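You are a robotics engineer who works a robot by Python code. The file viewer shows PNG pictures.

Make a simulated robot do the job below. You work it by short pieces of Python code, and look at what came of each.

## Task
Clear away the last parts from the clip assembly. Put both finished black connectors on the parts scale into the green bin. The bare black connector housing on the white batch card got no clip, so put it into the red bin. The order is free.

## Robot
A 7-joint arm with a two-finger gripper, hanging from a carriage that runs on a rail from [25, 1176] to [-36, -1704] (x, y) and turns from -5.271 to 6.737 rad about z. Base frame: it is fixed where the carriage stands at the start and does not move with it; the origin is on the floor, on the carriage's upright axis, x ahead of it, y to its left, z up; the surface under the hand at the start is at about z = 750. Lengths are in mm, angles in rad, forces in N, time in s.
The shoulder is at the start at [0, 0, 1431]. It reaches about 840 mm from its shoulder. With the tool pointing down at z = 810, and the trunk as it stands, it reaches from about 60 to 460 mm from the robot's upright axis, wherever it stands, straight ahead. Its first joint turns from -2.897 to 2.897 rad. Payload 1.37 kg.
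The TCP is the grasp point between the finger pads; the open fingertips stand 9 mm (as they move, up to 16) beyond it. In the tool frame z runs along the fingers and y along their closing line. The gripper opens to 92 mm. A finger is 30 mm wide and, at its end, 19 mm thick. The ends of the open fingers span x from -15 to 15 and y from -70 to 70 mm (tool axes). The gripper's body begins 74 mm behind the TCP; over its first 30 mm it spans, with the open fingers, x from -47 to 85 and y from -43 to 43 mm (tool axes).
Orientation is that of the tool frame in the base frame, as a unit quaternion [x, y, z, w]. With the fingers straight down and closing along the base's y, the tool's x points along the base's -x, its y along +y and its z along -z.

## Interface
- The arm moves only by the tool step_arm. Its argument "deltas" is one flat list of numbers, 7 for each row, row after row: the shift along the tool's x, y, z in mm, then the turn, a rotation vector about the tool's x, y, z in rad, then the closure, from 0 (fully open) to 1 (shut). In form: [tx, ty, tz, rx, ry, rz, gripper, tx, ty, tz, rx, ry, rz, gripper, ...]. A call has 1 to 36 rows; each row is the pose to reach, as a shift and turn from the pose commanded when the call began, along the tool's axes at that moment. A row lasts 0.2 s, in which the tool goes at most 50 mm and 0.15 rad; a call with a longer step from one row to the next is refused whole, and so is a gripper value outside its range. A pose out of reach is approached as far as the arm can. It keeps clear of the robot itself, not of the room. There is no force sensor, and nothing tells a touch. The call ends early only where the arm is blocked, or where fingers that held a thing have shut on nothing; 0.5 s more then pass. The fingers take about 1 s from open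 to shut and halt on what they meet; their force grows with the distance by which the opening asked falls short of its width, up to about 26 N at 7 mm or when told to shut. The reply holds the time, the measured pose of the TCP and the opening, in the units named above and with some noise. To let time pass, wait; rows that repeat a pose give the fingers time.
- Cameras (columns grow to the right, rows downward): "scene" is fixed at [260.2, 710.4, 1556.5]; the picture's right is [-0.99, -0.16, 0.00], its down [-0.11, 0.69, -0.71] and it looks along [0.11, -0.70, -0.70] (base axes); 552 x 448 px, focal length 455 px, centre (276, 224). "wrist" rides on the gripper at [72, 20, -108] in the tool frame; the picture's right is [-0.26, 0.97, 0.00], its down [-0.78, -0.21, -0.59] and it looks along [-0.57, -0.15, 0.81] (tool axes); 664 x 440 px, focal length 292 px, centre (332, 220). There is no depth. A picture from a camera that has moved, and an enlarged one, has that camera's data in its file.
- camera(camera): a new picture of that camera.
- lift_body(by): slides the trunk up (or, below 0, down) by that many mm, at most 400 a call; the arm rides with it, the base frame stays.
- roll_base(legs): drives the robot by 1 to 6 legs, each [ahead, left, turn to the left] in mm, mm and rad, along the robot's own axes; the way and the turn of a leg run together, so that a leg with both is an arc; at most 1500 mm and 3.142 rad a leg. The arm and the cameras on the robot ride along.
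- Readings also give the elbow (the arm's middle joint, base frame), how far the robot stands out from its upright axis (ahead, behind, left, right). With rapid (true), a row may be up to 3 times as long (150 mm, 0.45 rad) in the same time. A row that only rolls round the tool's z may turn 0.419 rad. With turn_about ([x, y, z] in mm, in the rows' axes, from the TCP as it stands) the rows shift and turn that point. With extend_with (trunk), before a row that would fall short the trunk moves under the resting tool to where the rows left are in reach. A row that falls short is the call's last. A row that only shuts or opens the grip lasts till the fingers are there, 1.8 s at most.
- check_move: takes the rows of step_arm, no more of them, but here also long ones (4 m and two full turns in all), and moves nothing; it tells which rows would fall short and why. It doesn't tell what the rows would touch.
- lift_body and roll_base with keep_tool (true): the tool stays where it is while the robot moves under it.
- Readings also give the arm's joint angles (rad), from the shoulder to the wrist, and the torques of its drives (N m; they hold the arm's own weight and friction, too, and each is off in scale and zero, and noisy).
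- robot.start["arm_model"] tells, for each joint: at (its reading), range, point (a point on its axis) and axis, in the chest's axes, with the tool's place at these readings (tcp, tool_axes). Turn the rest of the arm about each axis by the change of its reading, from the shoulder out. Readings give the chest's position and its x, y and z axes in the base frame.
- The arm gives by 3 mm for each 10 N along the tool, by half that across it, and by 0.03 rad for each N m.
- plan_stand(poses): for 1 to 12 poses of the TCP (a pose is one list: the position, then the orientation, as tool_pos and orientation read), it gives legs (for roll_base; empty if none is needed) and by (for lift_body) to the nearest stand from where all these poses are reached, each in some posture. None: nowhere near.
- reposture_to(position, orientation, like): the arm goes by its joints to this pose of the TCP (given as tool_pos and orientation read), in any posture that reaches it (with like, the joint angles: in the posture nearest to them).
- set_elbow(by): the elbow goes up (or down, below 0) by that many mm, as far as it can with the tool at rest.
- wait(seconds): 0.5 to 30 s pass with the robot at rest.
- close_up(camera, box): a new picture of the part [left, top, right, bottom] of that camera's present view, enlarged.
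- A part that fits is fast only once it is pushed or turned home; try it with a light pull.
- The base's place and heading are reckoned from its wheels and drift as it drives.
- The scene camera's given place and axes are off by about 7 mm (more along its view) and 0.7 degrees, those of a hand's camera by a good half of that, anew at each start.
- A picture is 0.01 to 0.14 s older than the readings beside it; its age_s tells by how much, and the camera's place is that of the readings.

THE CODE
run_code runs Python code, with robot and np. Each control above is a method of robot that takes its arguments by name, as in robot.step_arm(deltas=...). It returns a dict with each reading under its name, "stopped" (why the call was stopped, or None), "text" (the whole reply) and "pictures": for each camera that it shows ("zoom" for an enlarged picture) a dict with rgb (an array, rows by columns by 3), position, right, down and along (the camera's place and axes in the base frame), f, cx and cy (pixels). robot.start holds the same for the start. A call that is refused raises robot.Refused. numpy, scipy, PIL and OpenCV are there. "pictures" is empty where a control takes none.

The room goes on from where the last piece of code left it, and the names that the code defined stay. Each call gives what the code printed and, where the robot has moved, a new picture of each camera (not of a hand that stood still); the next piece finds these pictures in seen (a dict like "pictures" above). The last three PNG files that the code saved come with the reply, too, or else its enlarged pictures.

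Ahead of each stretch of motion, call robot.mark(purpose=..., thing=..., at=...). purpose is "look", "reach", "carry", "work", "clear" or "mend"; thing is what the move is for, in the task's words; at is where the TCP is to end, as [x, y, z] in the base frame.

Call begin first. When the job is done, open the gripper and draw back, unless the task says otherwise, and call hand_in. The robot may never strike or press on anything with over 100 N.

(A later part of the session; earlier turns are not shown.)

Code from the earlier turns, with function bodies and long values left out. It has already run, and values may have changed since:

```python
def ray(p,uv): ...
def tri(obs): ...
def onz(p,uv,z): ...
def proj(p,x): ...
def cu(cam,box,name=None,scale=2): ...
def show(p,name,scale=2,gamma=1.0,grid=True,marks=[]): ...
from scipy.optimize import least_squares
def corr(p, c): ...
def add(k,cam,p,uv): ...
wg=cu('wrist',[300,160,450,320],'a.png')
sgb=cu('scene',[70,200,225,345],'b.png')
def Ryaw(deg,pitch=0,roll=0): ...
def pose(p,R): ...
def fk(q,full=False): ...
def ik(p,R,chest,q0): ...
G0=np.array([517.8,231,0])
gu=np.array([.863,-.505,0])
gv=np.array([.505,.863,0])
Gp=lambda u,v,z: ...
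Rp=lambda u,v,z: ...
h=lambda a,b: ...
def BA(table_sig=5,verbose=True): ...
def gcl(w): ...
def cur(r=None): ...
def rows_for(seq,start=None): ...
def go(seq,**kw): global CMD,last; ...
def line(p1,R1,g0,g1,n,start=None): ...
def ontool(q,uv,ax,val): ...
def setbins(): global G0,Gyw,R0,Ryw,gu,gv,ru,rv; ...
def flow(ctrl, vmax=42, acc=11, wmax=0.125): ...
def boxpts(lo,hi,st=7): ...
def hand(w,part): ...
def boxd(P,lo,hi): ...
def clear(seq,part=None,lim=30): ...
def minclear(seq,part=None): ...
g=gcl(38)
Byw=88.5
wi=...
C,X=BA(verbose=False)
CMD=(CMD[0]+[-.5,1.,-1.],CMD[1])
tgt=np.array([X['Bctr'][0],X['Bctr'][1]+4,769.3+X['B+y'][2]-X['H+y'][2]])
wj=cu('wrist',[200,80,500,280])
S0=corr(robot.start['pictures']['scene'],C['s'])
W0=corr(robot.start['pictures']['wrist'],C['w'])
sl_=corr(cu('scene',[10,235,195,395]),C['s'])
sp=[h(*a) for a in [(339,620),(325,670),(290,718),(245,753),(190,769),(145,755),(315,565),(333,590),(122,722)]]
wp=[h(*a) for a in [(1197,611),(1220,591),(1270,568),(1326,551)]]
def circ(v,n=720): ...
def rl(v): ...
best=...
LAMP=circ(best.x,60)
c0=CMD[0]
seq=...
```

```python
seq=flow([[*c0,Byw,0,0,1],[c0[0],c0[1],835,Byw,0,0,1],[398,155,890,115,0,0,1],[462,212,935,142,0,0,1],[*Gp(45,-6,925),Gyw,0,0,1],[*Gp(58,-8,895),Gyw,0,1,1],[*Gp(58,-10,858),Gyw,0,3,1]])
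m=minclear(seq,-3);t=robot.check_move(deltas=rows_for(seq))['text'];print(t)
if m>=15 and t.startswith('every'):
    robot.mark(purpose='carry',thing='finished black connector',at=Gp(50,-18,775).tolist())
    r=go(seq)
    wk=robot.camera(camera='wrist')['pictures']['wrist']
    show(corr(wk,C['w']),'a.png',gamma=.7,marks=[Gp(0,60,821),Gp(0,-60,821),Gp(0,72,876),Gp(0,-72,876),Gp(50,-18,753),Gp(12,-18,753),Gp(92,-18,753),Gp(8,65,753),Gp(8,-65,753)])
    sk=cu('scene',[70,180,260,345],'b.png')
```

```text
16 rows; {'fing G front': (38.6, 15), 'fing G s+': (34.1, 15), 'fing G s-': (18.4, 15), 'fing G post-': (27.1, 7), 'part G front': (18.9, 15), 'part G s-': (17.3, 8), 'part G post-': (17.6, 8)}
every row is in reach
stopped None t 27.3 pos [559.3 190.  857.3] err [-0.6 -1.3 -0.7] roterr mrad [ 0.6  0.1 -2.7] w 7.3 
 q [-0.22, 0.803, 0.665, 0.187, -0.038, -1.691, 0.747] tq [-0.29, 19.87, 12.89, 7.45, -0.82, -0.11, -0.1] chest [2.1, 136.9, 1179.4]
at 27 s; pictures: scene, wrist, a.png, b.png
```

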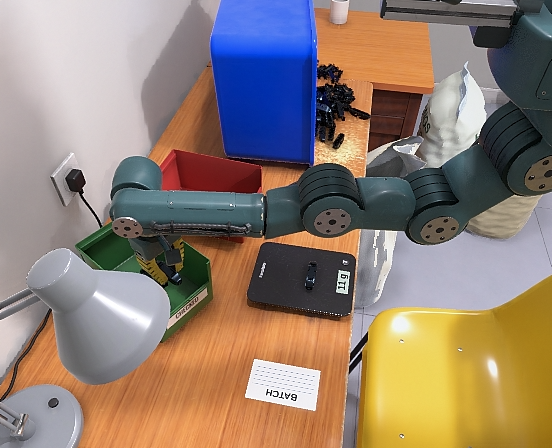

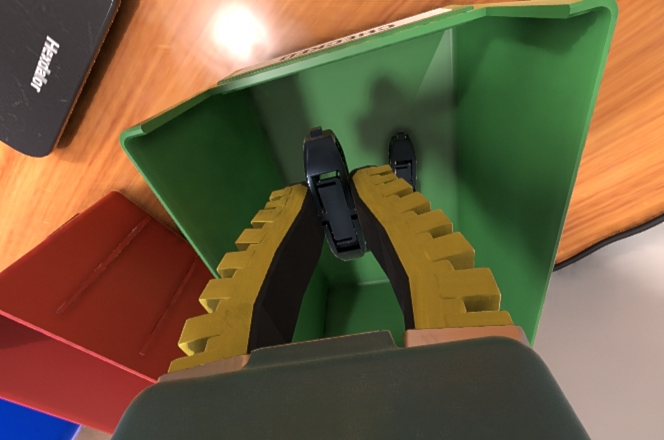

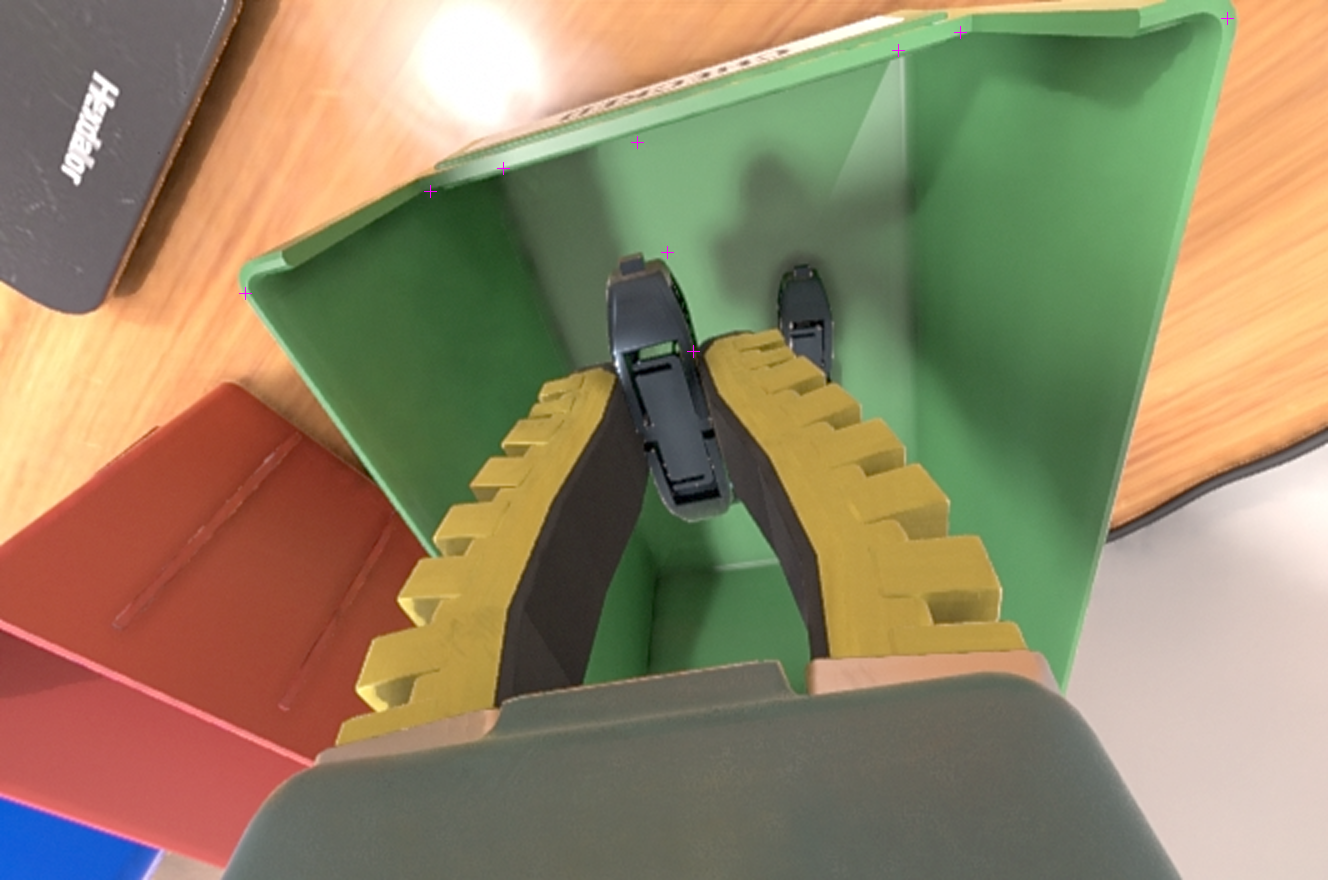

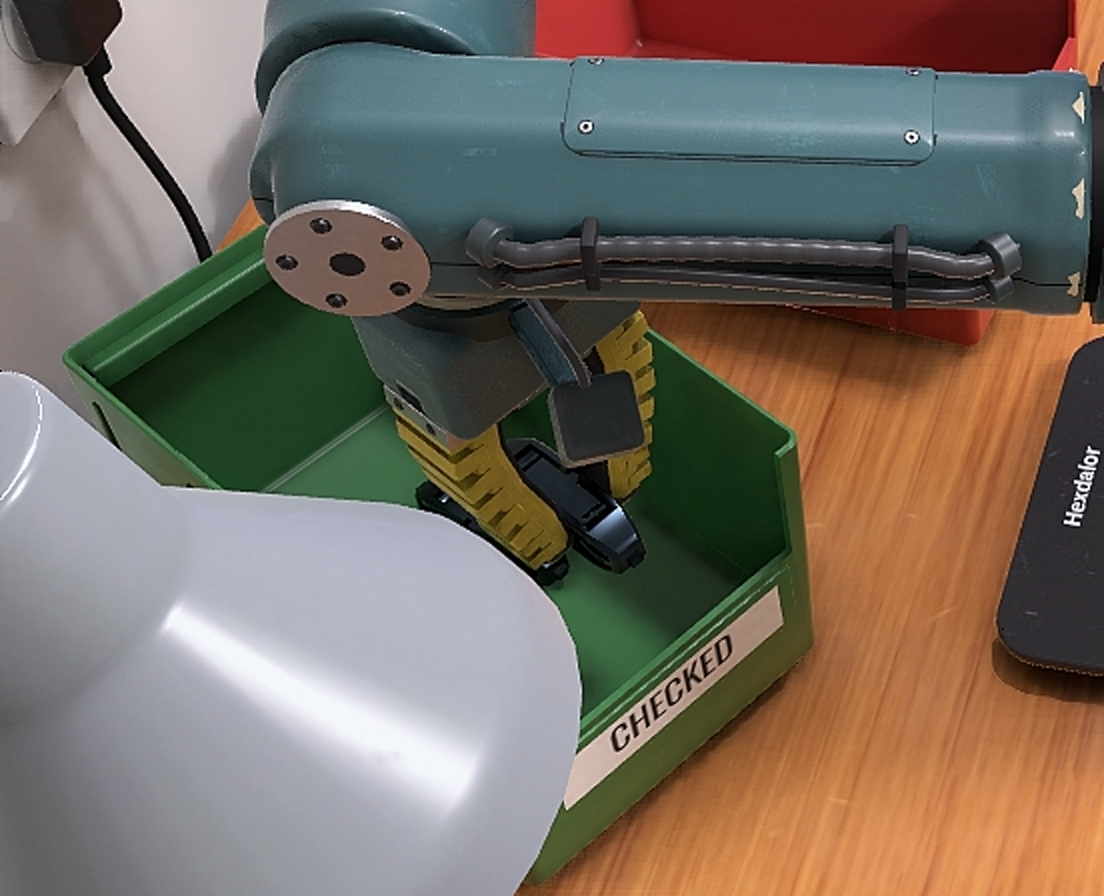

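```python
def toG(x): return np.array([(x-G0)@gu,(x-G0)@gv,x[2]])
K=corr(wk,C['w']);WG=corr(wg,C['w']);SG=corr(sgb,C['s']);SK=corr(sk,C['s'])
print('front inner top',[toG(onz(K,h(*a),821)) for a in [(500,175),(700,117),(900,53)]])
print('post inner -',toG(tri([(K,h(288,265)),(SK,h(779,455))])[0]),'post inner +',toG(onz(K,h(1137,36),875)))
print('floor edges',[toG(onz(K,h(*a),754)) for a in [(503,180),(570,360),(908,60),(915,440)]])
print('rim -',[toG(onz(K,h(*a),875)) for a in [(254,290),(433,545)]],'rim +',[toG(onz(K,h(*a),875)) for a in [(1220,40),(1070,660)]])
x,e=tri([(K,h(801,272)),(WG,h(704,290))]);print('P2 tab',toG(x),e,toG(onz(K,h(801,265),761)))
x,e=tri([(SG,h(668,532)),(WG,h(543,323))]);print('P1 tab',toG(x),e,toG(onz(WG,h(543,318),761)),toG(onz(SG,h(670,534),761)))
print('P1 far',toG(onz(WG,h(514,476),768)),'P2 far',toG(onz(WG,h(632,441),768)))
p,R=cur();print('tcp',toG(p))
print('held tab tip (tool)',ontool(K,h(631,258),2,12.5))
for a in [(563,466),(645,454),(632,372),(548,386)]:
    o,d=ray(SK,h(*a));print('cam corner',[R.inv().apply(onz(SK,h(*a),z)-p) for z in (965,985)])
```

```text
front inner top [array([  1. , -41.8, 821. ]), array([  1.3,   6.4, 821. ]), array([  0.4,  48.5, 821. ])]
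post inner - [ -2.3 -62.7 873.7] post inner + [ -0.7  62.8 875. ]
floor edges [array([ 11.4, -66.3, 754. ]), array([ 83.4, -68.8, 754. ]), array([ 11.3,  67.5, 754. ]), array([157. ,  66.9, 754. ])]
rim - [array([  0.1, -71. , 875. ]), array([ 64.2, -71.7, 875. ])] rim + [array([  2.4,  72.4, 875. ]), array([137.2,  71.7, 875. ])]
P2 tab [ 65.7  27.7 762.1] [0.2, 0.2] [ 63.4  28.2 761. ]
P1 tab [ 99.4 -23.  755.9] [0.5, 0.5] [ 94.3 -25.  761. ] [ 94.  -20.8 761. ]
P1 far [166.  -14.4 768. ] P2 far [136.5  24.4 768. ]
tcp [ 58.2 -11.5 857.3]
held tab tip (tool) [38.1 -0.7 12.5]
cam corner [array([  76.1,   35.8, -109.7]), array([  91.3,   43.4, -130.1])]
cam corner [array([  91.5,   16.5, -108.7]), array([ 106.1,   24.8, -129.1])]
cam corner [array([  63.1,   -3.2, -107.7]), array([  78.8,    5.7, -128.1])]
cam corner [array([  47.6,   17.6, -108.7]), array([  63.7,   25.9, -129.2])]
at 27 s; pictures: none, as the robot has not moved
```

```python
WALLS={'front':([-7,-73,748],[3,73,822]),'s+':([-3,68,748],[231,75,877]),'s-':([-3,-75,748],[231,-68,877]),'post+':([-5,62,748],[3,75,877]),'post-':([-5,-75,748],[3,-62,877]),'back':([216,-73,748],[232,73,877])}
Gt=Gp(47,-21,776.5)
seq=flow([[*CMD[0],Gyw,0,3,1],[*Gp(55,-14,815),Gyw,0,6,1],[*Gp(47,-20,790),Gyw,0,8,1],[*Gt,Gyw,0,8,1]],vmax=25,acc=9)
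op=[(Gt,Ryaw(Gyw,0,8),gcl(28))]
m=minclear(seq+op,-3);t=robot.check_move(deltas=rows_for(seq))['text'];print(t)
if m>=5 and t.startswith('every'):
    robot.mark(purpose='carry',thing='finished black connector',at=Gt.tolist())
    r=go(seq);print(toG(cur()[0]))
    wl=robot.camera(camera='wrist')['pictures']['wrist'];show(wl,'a.png',gamma=.7)
```

```text
8 rows; {'body G front': (26.9, 6), 'body G s+': (30.1, 6), 'body G s-': (13.7, 6), 'body G post+': (29.0, 6), 'body G post-': (17.8, 7), 'cam G s+': (30.2, 5), 'cam G post+': (24.0, 7), 'fing G front': (28.0, 7), 'fing G s+': (28.0, 3), 'fing G s-': (5.2, 7), 'fing G post+': (37.6, 6), 'fing G post-': (28.0, 7), 'part G front': (6.0, 7), 'part G s-': (35.2, 7), 'part G post-': (29.8, 7)}
every row is in reach
stopped None t 29.4 pos [545.  185.2 777. ] err [ 0.2 -2.2  0.5] roterr mrad [ 1.4  3.1 -2.6] w 7.3 
 q [-0.241, 0.85, 0.428, 0.164, -0.098, -1.543, 0.782] tq [-0.62, 20.78, 12.63, 6.67, -0.84, -0.03, -0.14] chest [2.2, 136.9, 1179.4]
[ 48.3 -22.8 777. ]
at 29 s; pictures: scene, wrist, a.png
```

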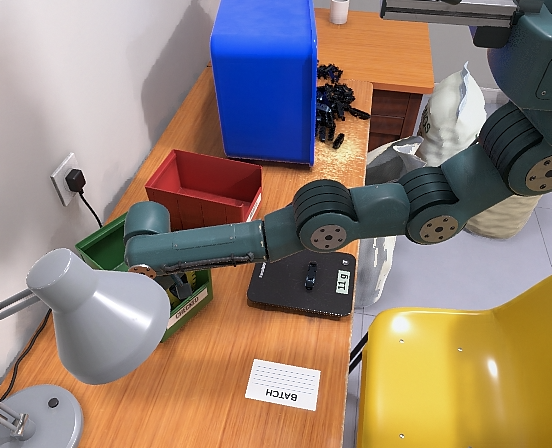

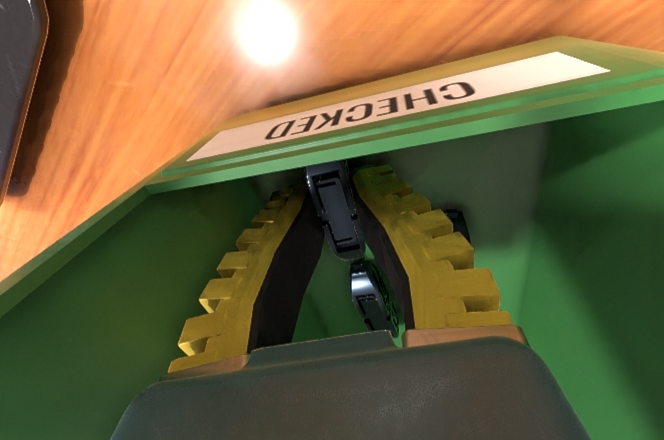

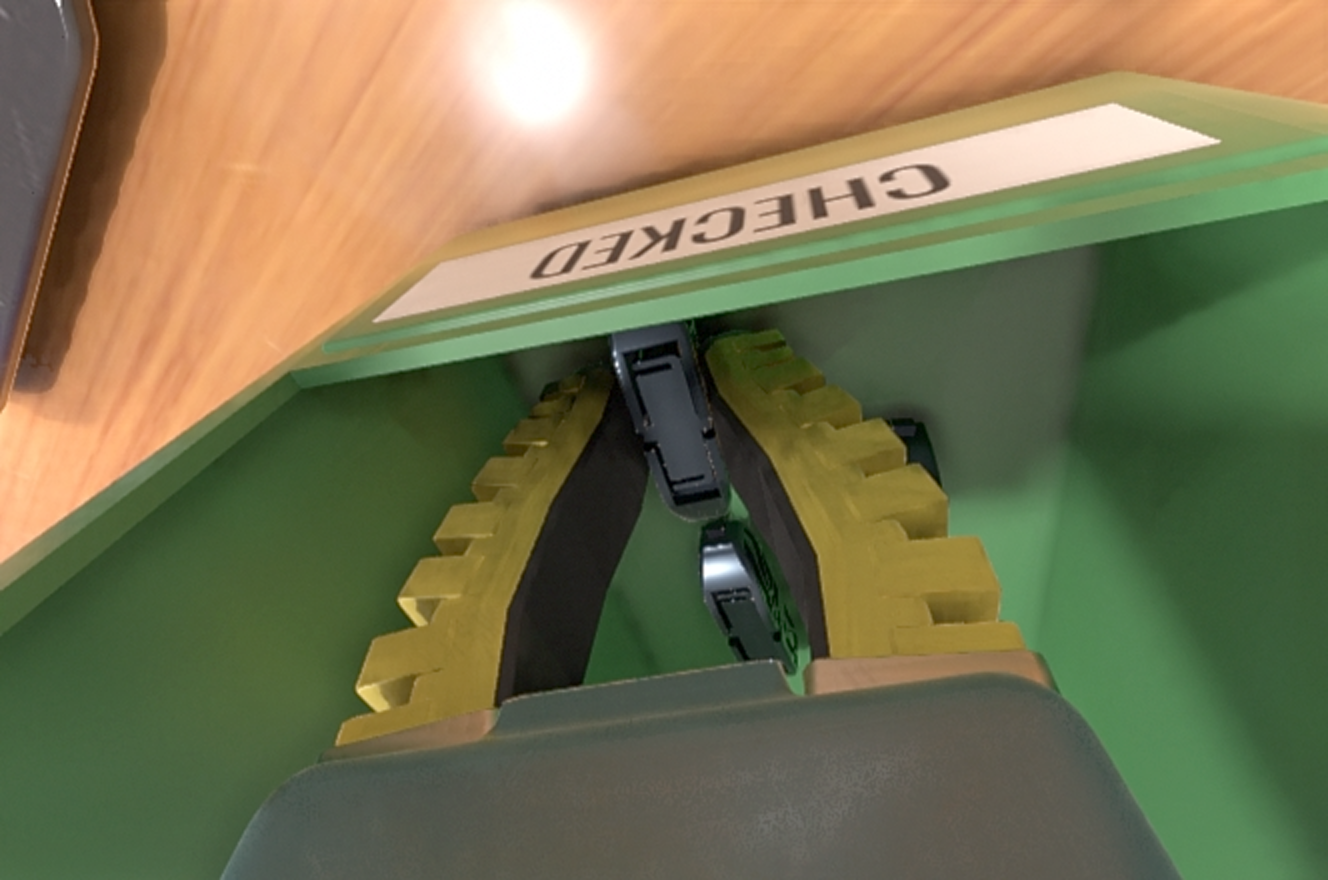

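```python
g2=gcl(28)
up=Gp(50,-8,875)
seq=[(Gt,Ryaw(Gyw,0,8),g2)]+flow([[*Gt,Gyw,0,8,g2],[*Gp(47,-19,800),Gyw,0,8,g2],[*Gp(49,-12,840),Gyw,0,4,g2],[*up,Gyw,0,0,g2]],vmax=35)
m=minclear(seq)
if m>=4:
    robot.mark(purpose='clear',thing='finished black connector',at=up.tolist())
    r=go(seq)
    wm=cu('wrist',[200,50,500,280]);show(wm,'a.png',gamma=.7)
```

```text
7 rows; {'body G front': (26.9, 0), 'body G s+': (30.1, 0), 'body G s-': (13.7, 0), 'body G post+': (29.0, 0), 'body G post-': (17.8, 0), 'cam G s+': (30.3, 0), 'cam G post+': (24.0, 0), 'fing G front': (28.0, 0), 'fing G s+': (29.6, 2), 'fing G s-': (5.2, 0), 'fing G post+': (36.9, 2), 'fing G post-': (28.0, 0)}
stopped None t 31.5 pos [554.4 195.7 873.9] err [ 0.4 -1.4 -1.1] roterr mrad [-3.3  3.  -2.7] w 29.3 
 q [-0.218, 0.702, 0.695, 0.387, -0.002, -1.787, 0.749] tq [-0.62, 19.1, 13.05, 7.68, -0.7, -0.08, -0.08] chest [2.2, 135.6, 1181.0]
at 31 s; pictures: scene, wrist, a.png
```

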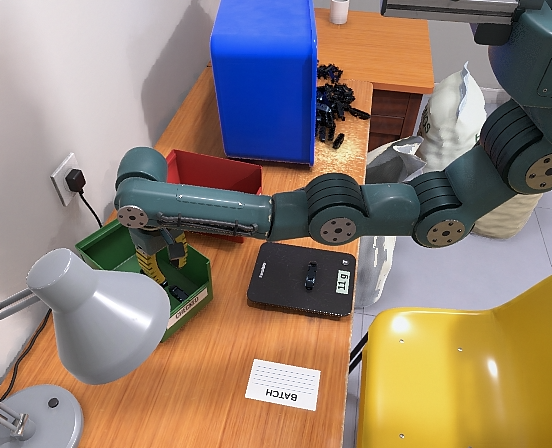

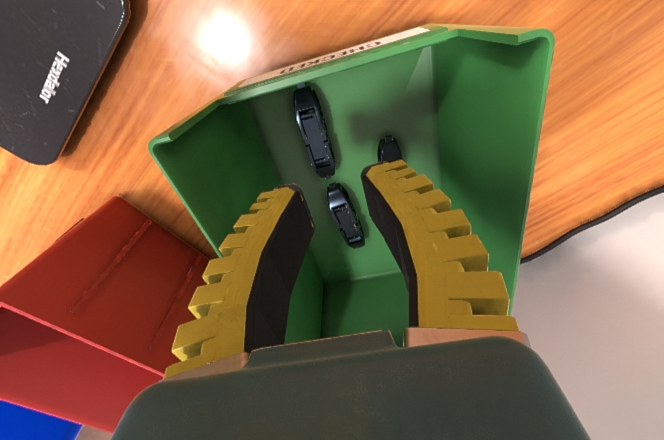

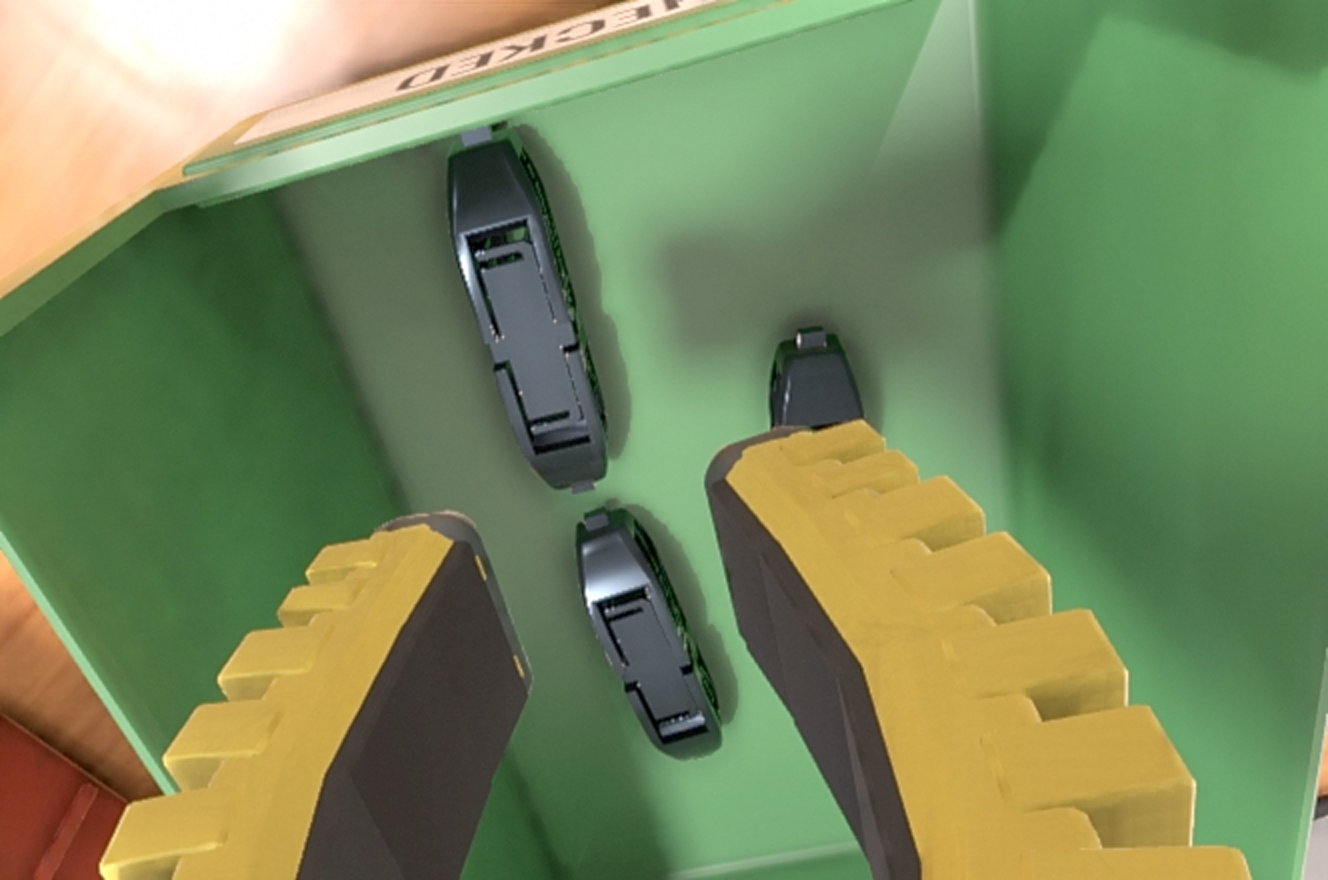

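```python
M=corr(wm,C['w'])
print('B near,far',toG(onz(M,h(476,133),761)),toG(onz(M,h(584,492),761)),'P1',toG(onz(M,h(596,512),761)),'P2',toG(onz(M,h(811,331),761)))
print('B edge',[toG(onz(M,h(*a),754)) for a in [(543,190),(580,310),(603,420)]],'P2 edge',toG(onz(M,h(771,400),758)))
Ac=X['Actr'];Ayw=88.2
seq=flow([[*CMD[0],Gyw,0,0,g2],[*Gp(48,-7,912),Gyw,0,0,g2],[470,208,932,143,0,0,g2],[398,158,880,118,0,0,g],[325,112,842,96,0,0,g],[Ac[0],Ac[1]+4,836,Ayw,0,0,g],[Ac[0],Ac[1]+4,816,Ayw,0,0,g]])
m=minclear(seq);t=robot.check_move(deltas=rows_for(seq+[(np.array([Ac[0],Ac[1]+4,787]),Ryaw(Ayw),g)]))['text'];print(t)
if m>=14 and t.startswith('every'):
    robot.mark(purpose='reach',thing='second finished black connector',at=[float(Ac[0]),float(Ac[1]+4),788])
    r=go(seq)
    wn=cu('wrist',[170,60,500,280]);show(corr(wn,C['w']),'a.png',gamma=.6,marks=[X[k] for k in ('A+y','Actr','T')])
```

```text
B near,far [ 10.7 -24.1 761. ] [ 87.3 -24.7 761. ] P1 [ 92.9 -23.4 761. ] P2 [ 63.7  29.8 761. ]
B edge [array([ 25. , -15.9, 754. ]), array([ 49.7, -15.3, 754. ]), array([ 74.8, -17. , 754. ])] P2 edge [ 77.8  19.5 758. ]
14 rows; {'fing G s+': (36.7, 0), 'fing G s-': (17.6, 6), 'fing G post-': (15.6, 6)}
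every row is in reach
stopped None t 34.7 pos [283.5  91.7 816.3] err [ 0.6 -0.7  0.3] roterr mrad [-2.8  0.  -5.4] w 36.1 
 q [-0.059, -0.935, 1.531, 1.299, -0.002, -1.895, 1.667] tq [-1.19, 5.08, 11.22, 7.11, -0.83, -0.04, -0.09] chest [2.2, 135.6, 1181.0]
at 35 s; pictures: scene, wrist, a.png
```

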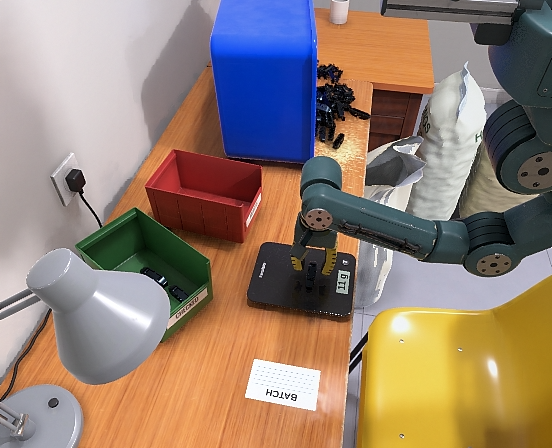

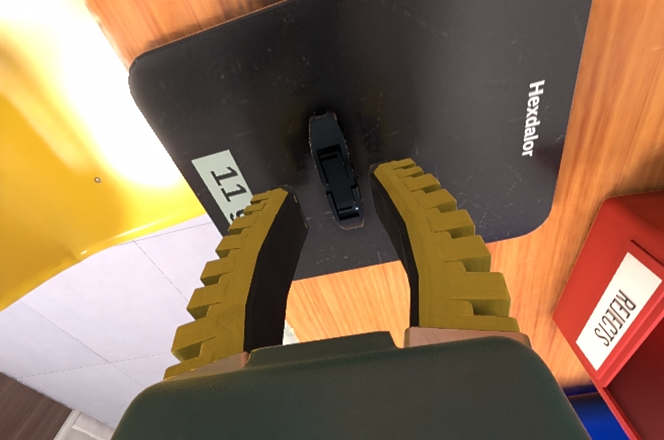

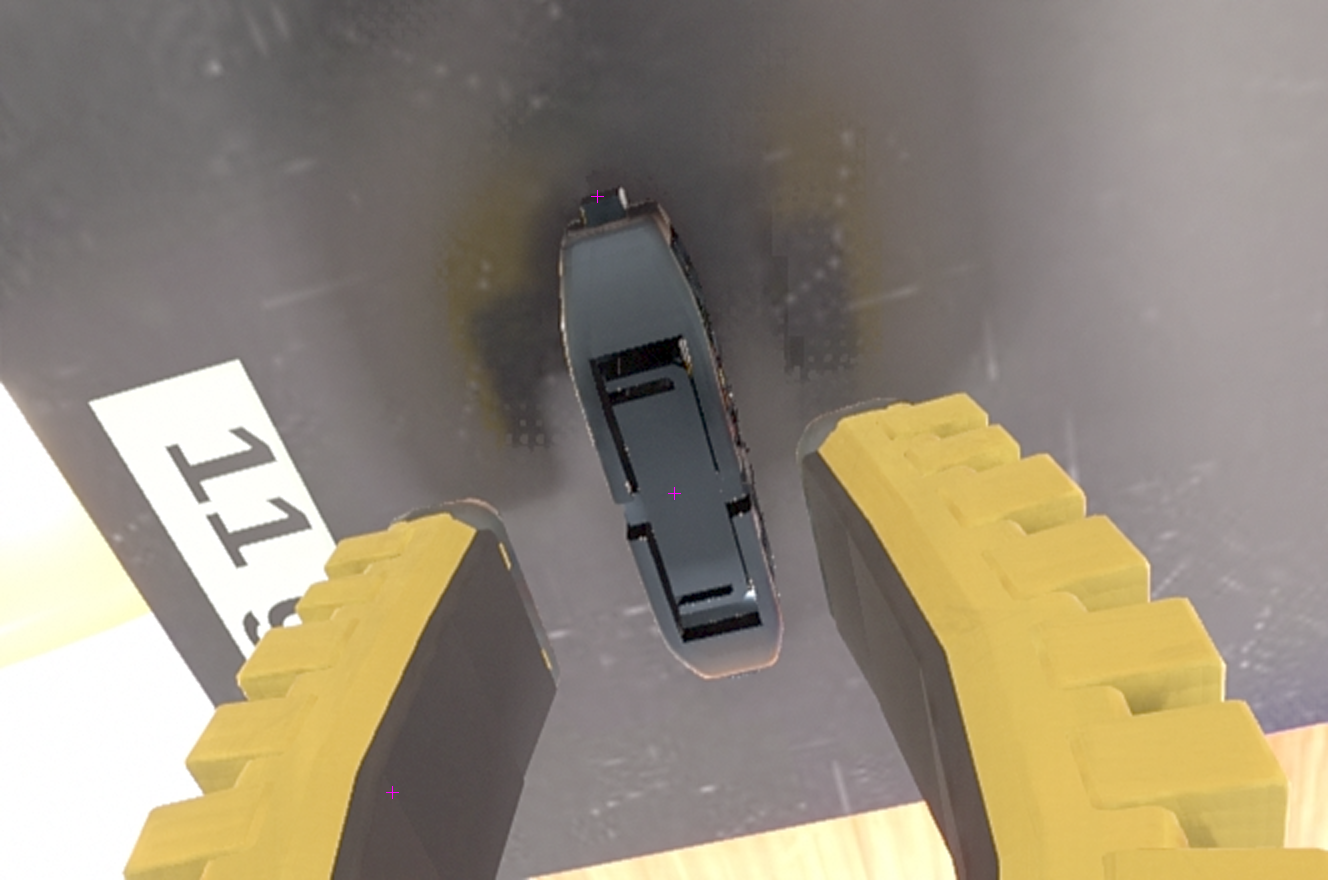

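```python
tgt=np.array([Ac[0],Ac[1]+4,788.])
robot.mark(purpose='reach',thing='second finished black connector',at=tgt.tolist())
r=go(line(tgt,Ryaw(Ayw),g,g,4)+[(tgt,Ryaw(Ayw),1.0)])
wo=cu('wrist',[200,80,500,280]);show(wo,'a.png',gamma=.6)
c0=CMD[0]
seq=flow([[*c0,Ayw,0,0,1],[c0[0],c0[1],828,Ayw,0,0,1],[330,118,845,98,0,0,1],[400,160,890,118,0,0,1],[462,212,935,142,0,0,1],[*Gp(45,-2,925),Gyw,0,0,1],[*Gp(57,1,895),Gyw,0,0,1],[*Gp(57,2,858),Gyw,0,0,1]])
m=minclear(seq,-3);t=robot.check_move(deltas=rows_for(seq+[(Gp(48,3,789),Ryaw(Gyw),1)]))['text'];print(t)
```

```text
stopped None t 36.6 pos [283.1  92.6 788.2] err [0.2 0.2 0.2] roterr mrad [-2.8  0.  -5.4] w 8.3 
 q [-0.059, -0.923, 1.477, 1.269, -0.002, -1.822, 1.667] tq [-0.4, 3.98, 10.12, 6.21, -0.64, 0.07, -0.09] chest [2.2, 135.6, 1181.1]
16 rows; {'fing G s+': (25.4, 15), 'fing G s-': (27.7, 7), 'fing G post-': (26.0, 7), 'part G front': (21.9, 15), 'part G s-': (15.9, 8), 'part G post-': (15.9, 8)}
every row is in reach
at 37 s; pictures: scene, wrist, a.png
```

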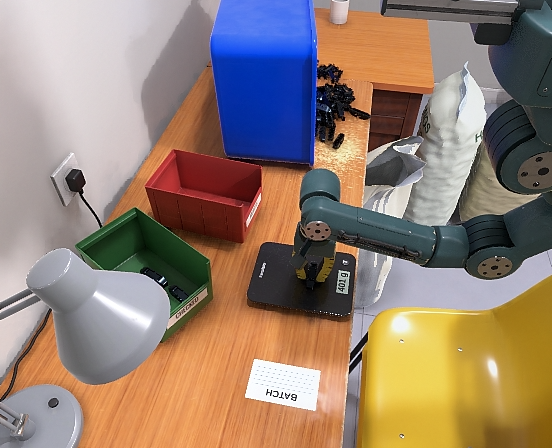

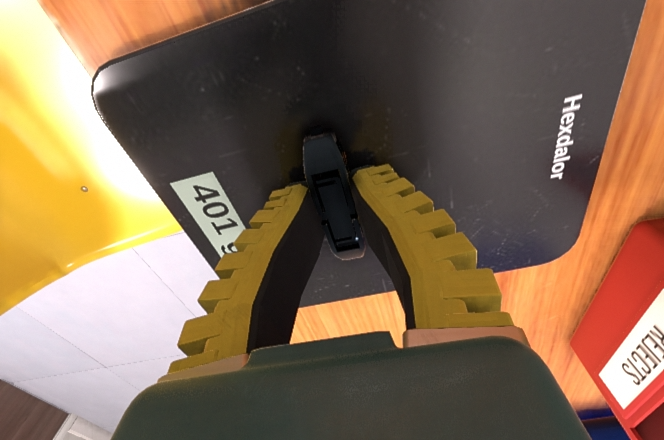

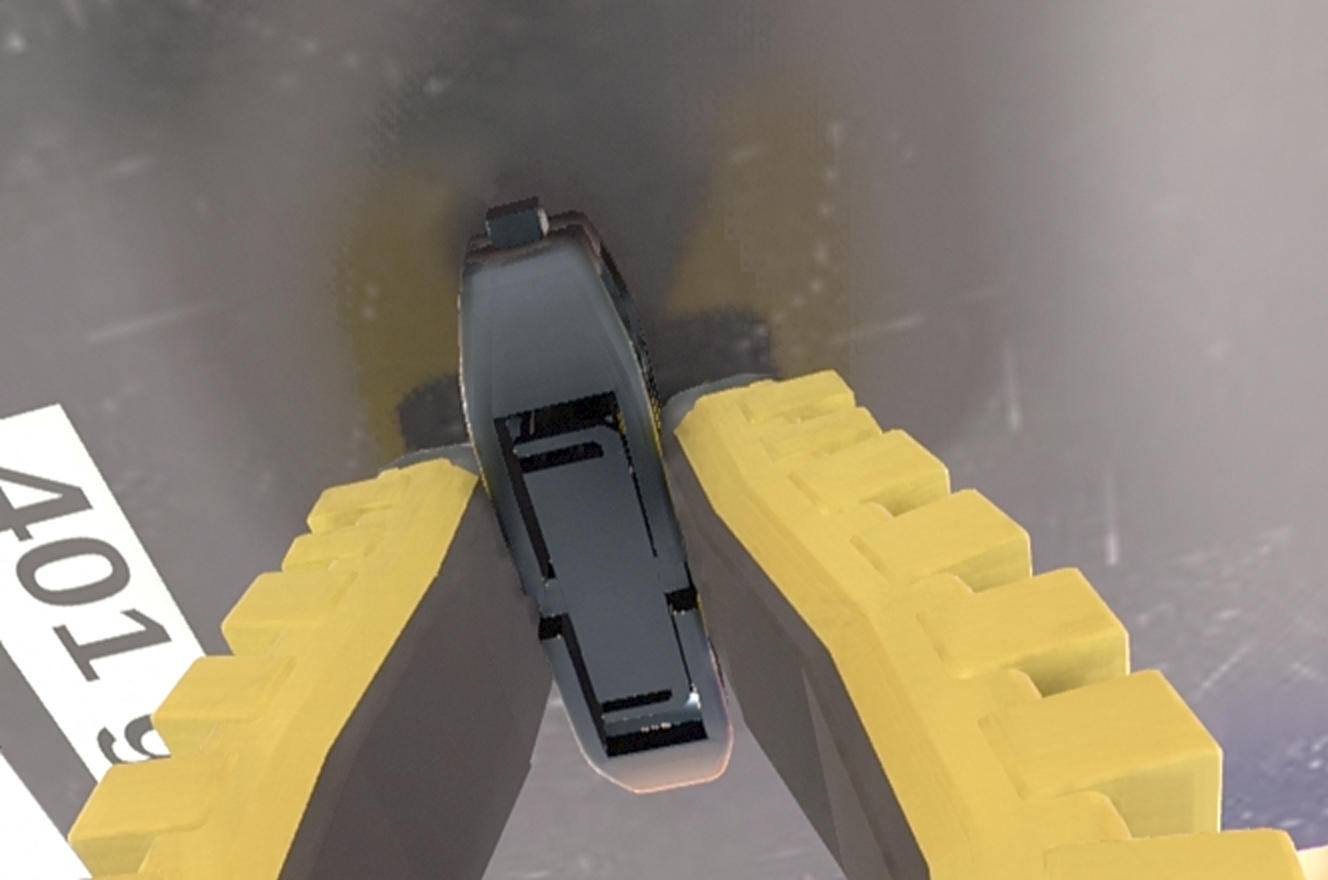

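```python
Gt=Gp(48,3.5,791.5)
seq=flow([[*c0,Ayw,0,0,1],[c0[0],c0[1],828,Ayw,0,0,1],[330,118,845,98,0,0,1],[400,160,890,118,0,0,1],[462,212,937,142,0,0,1],[*Gp(45,-2,927),Gyw,0,0,1],[*Gp(58,2,890),Gyw,0,0,1],[*Gp(58,3.5,835),Gyw,0,0,1],[*Gp(51,3.5,810),Gyw,0,0,1],[*Gt,Gyw,0,0,1]])
m=minclear(seq,-2);t=robot.check_move(deltas=rows_for(seq))['text'];print(t)
print([toG(s[0]) for s in seq[-6:]])
if m>=5 and t.startswith('every'):
    robot.mark(purpose='carry',thing='second finished black connector',at=Gt.tolist())
    r=go(seq);print(toG(cur()[0]))
    wl=robot.camera(camera='wrist')['pictures']['wrist'];show(wl,'a.png',gamma=.7)
```

```text
18 rows; {'body G s+': (20.5, 17), 'body G s-': (27.5, 17), 'body G post+': (22.3, 17), 'body G post-': (27.4, 17), 'cam G s+': (23.2, 17), 'cam G post+': (17.8, 17), 'fing G front': (29.0, 17), 'fing G s+': (16.5, 17), 'fing G s-': (23.5, 17), 'fing G post+': (30.8, 17), 'fing G post-': (26.3, 7), 'part G front': (6.0, 17), 'part G s-': (16.5, 8), 'part G post-': (16.5, 8)}
every row is in reach
[array([ 50.4,  -0.6, 906.5]), array([ 56.8,   2.1, 878.1]), array([ 56.6,   3.2, 841.5]), array([ 52.3,   3.5, 814.2]), array([ 49. ,   3.5, 797.6]), array([ 48. ,   3.5, 791.5])]
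stopped None t 40.6 pos [557.9 206.5 790.9] err [-0.2 -1.5 -0.6] roterr mrad [ 5.8 -1.6 -5.2] w 7.0 
 q [-0.232, 0.764, 0.562, 0.204, 0.005, -1.527, 0.768] tq [-0.61, 19.93, 13.1, 7.24, -0.79, 0.01, -0.04] chest [1.6, 136.4, 1177.3]
[ 48.6   2.1 790.9]
at 41 s; pictures: scene, wrist, a.png
```

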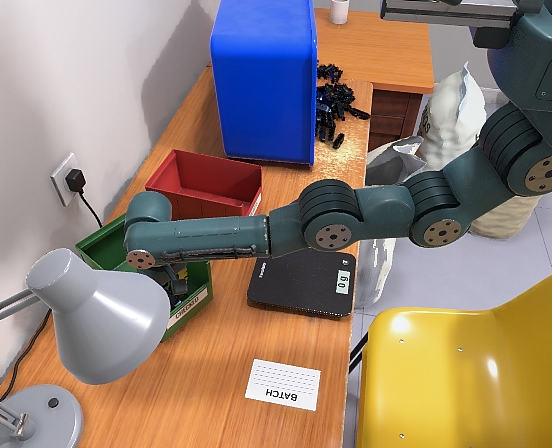

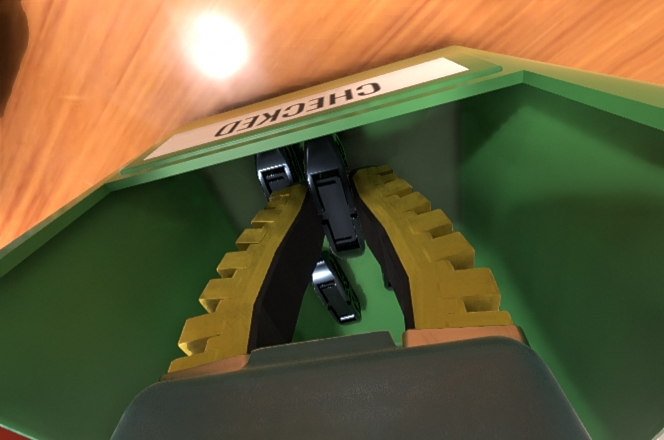

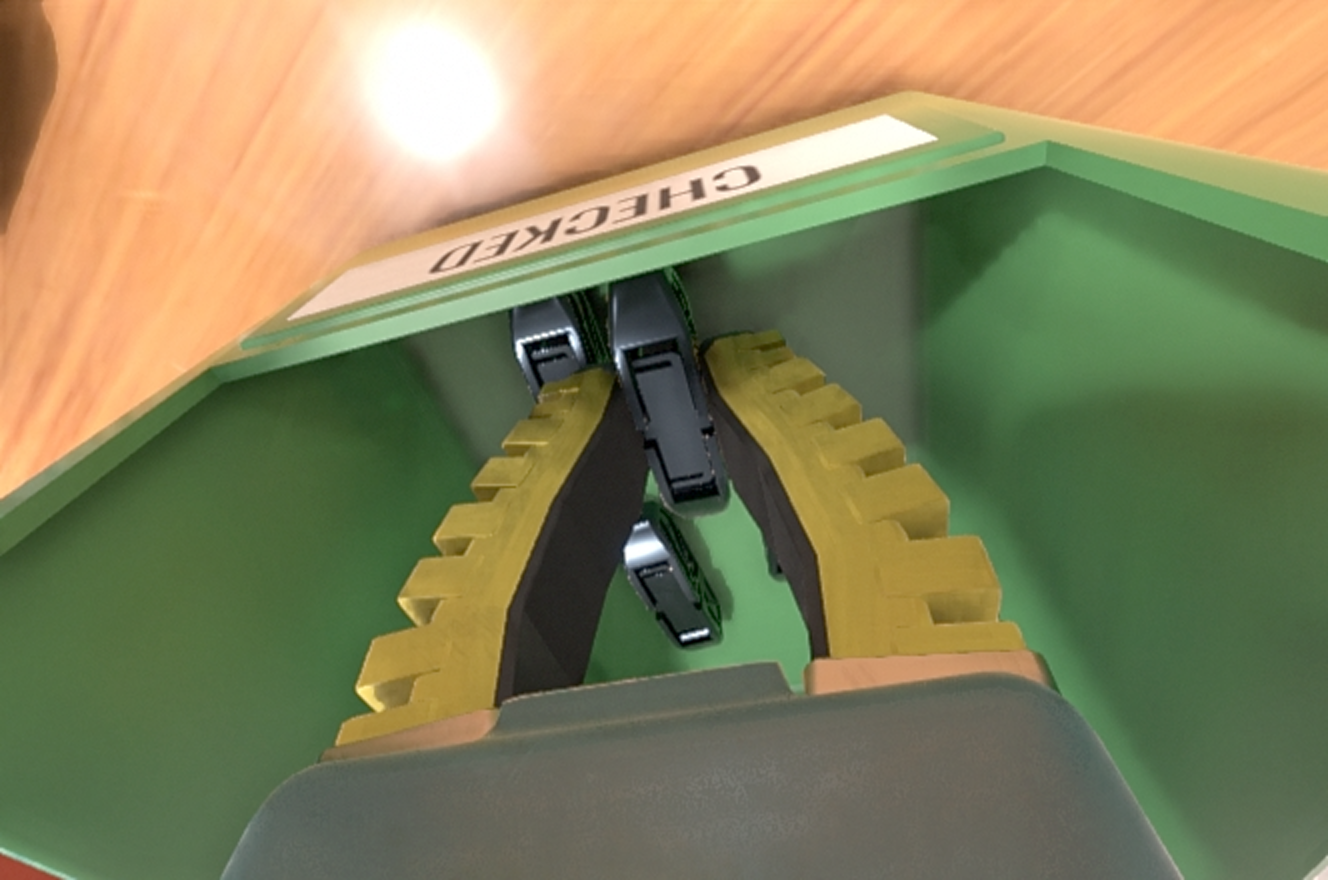

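```python
up=Gp(45,-12,990)
path=flow([[*Gt,Gyw,0,0,g2],[*Gp(48,2,860),Gyw,0,0,g2],[*Gp(48,0,920),Gyw,0,0,g2],[*up,Gyw,0,0,g2]],vmax=38)
path=[(p,R,float(np.interp(p[2],[915,975],[g2,0]))) for p,R,_ in path]
seq=[(Gt,Ryaw(Gyw),g2)]+path
m=minclear(seq);t=robot.check_move(deltas=rows_for(seq))['text'];print(t)
if m>=8 and t.startswith('every'):
    robot.mark(purpose='clear',thing='second finished black connector',at=up.tolist())
    r=go(seq)
    wm=cu('wrist',[220,50,480,270]);show(wm,'a.png',gamma=.7)
```

```text
10 rows; {'body G s+': (20.5, 0), 'body G s-': (27.3, 2), 'body G post+': (22.3, 0), 'body G post-': (27.2, 2), 'cam G s+': (23.2, 0), 'cam G post+': (17.8, 0), 'fing G front': (29.0, 3), 'fing G s+': (16.5, 0), 'fing G s-': (22.5, 3), 'fing G post+': (30.8, 0), 'fing G post-': (33.4, 3)}
every row is in reach
stopped None t 43.3 pos [547.2 195.8 990. ] err [-0.4 -0.4  0. ] roterr mrad [ 5.8 -1.6 -5.2] w 91.6 
 q [-0.216, 0.817, 0.909, 0.253, 0.005, -1.979, 0.754] tq [-0.38, 20.49, 12.38, 6.86, -0.74, -0.05, -0.1] chest [1.5, 136.4, 1177.3]
at 43 s; pictures: scene, wrist, a.png
```

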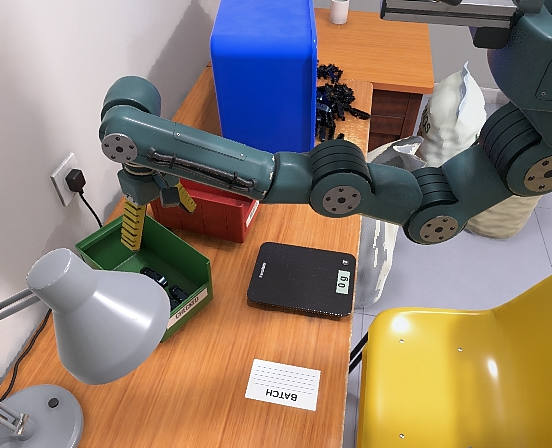

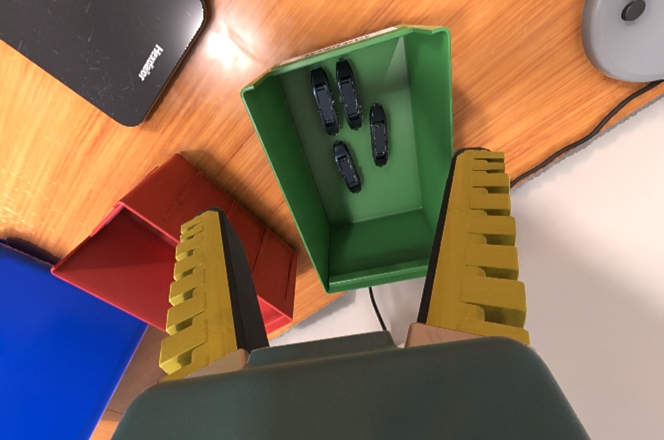

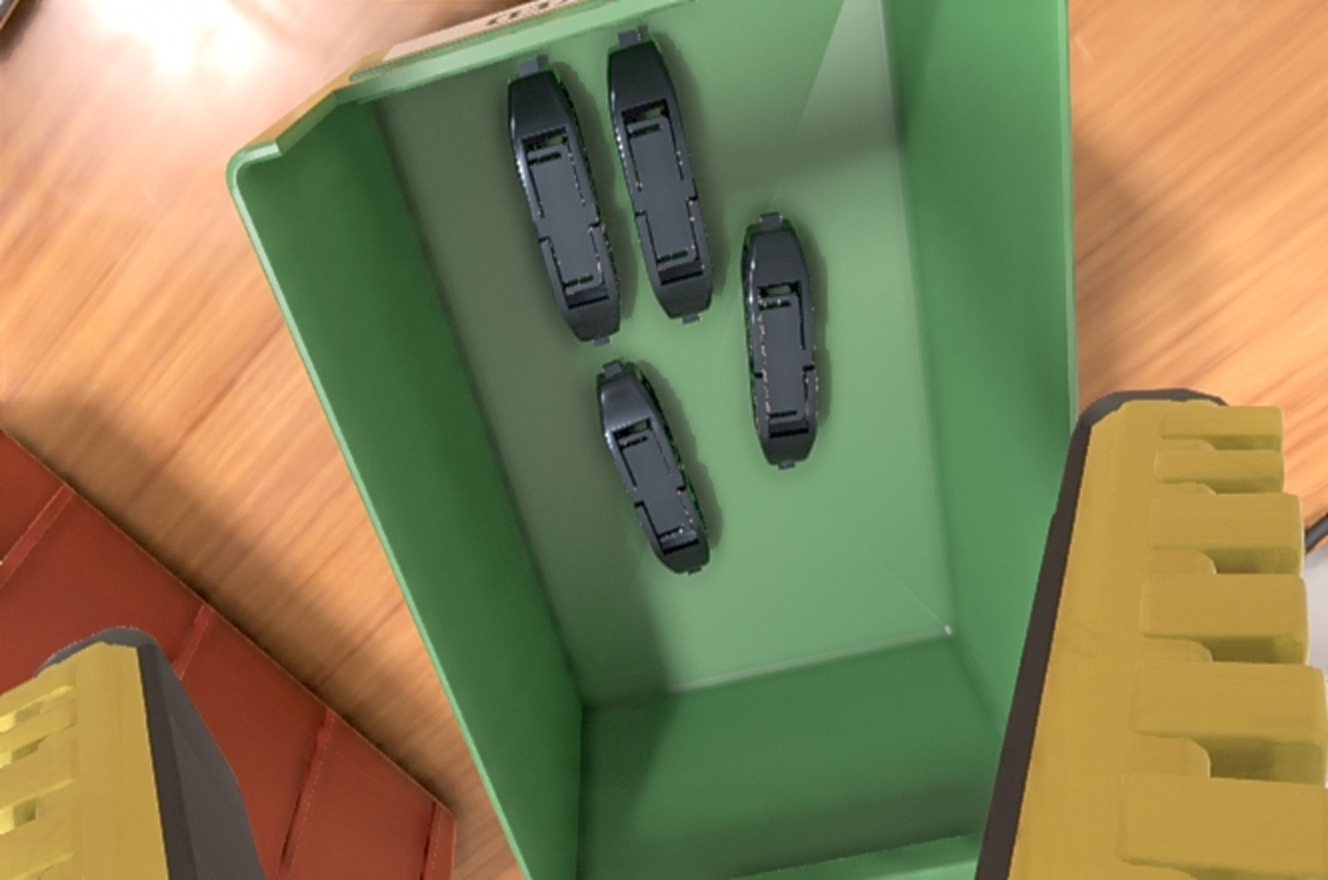

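Request:
hand_in()

```text
Handed in.
```

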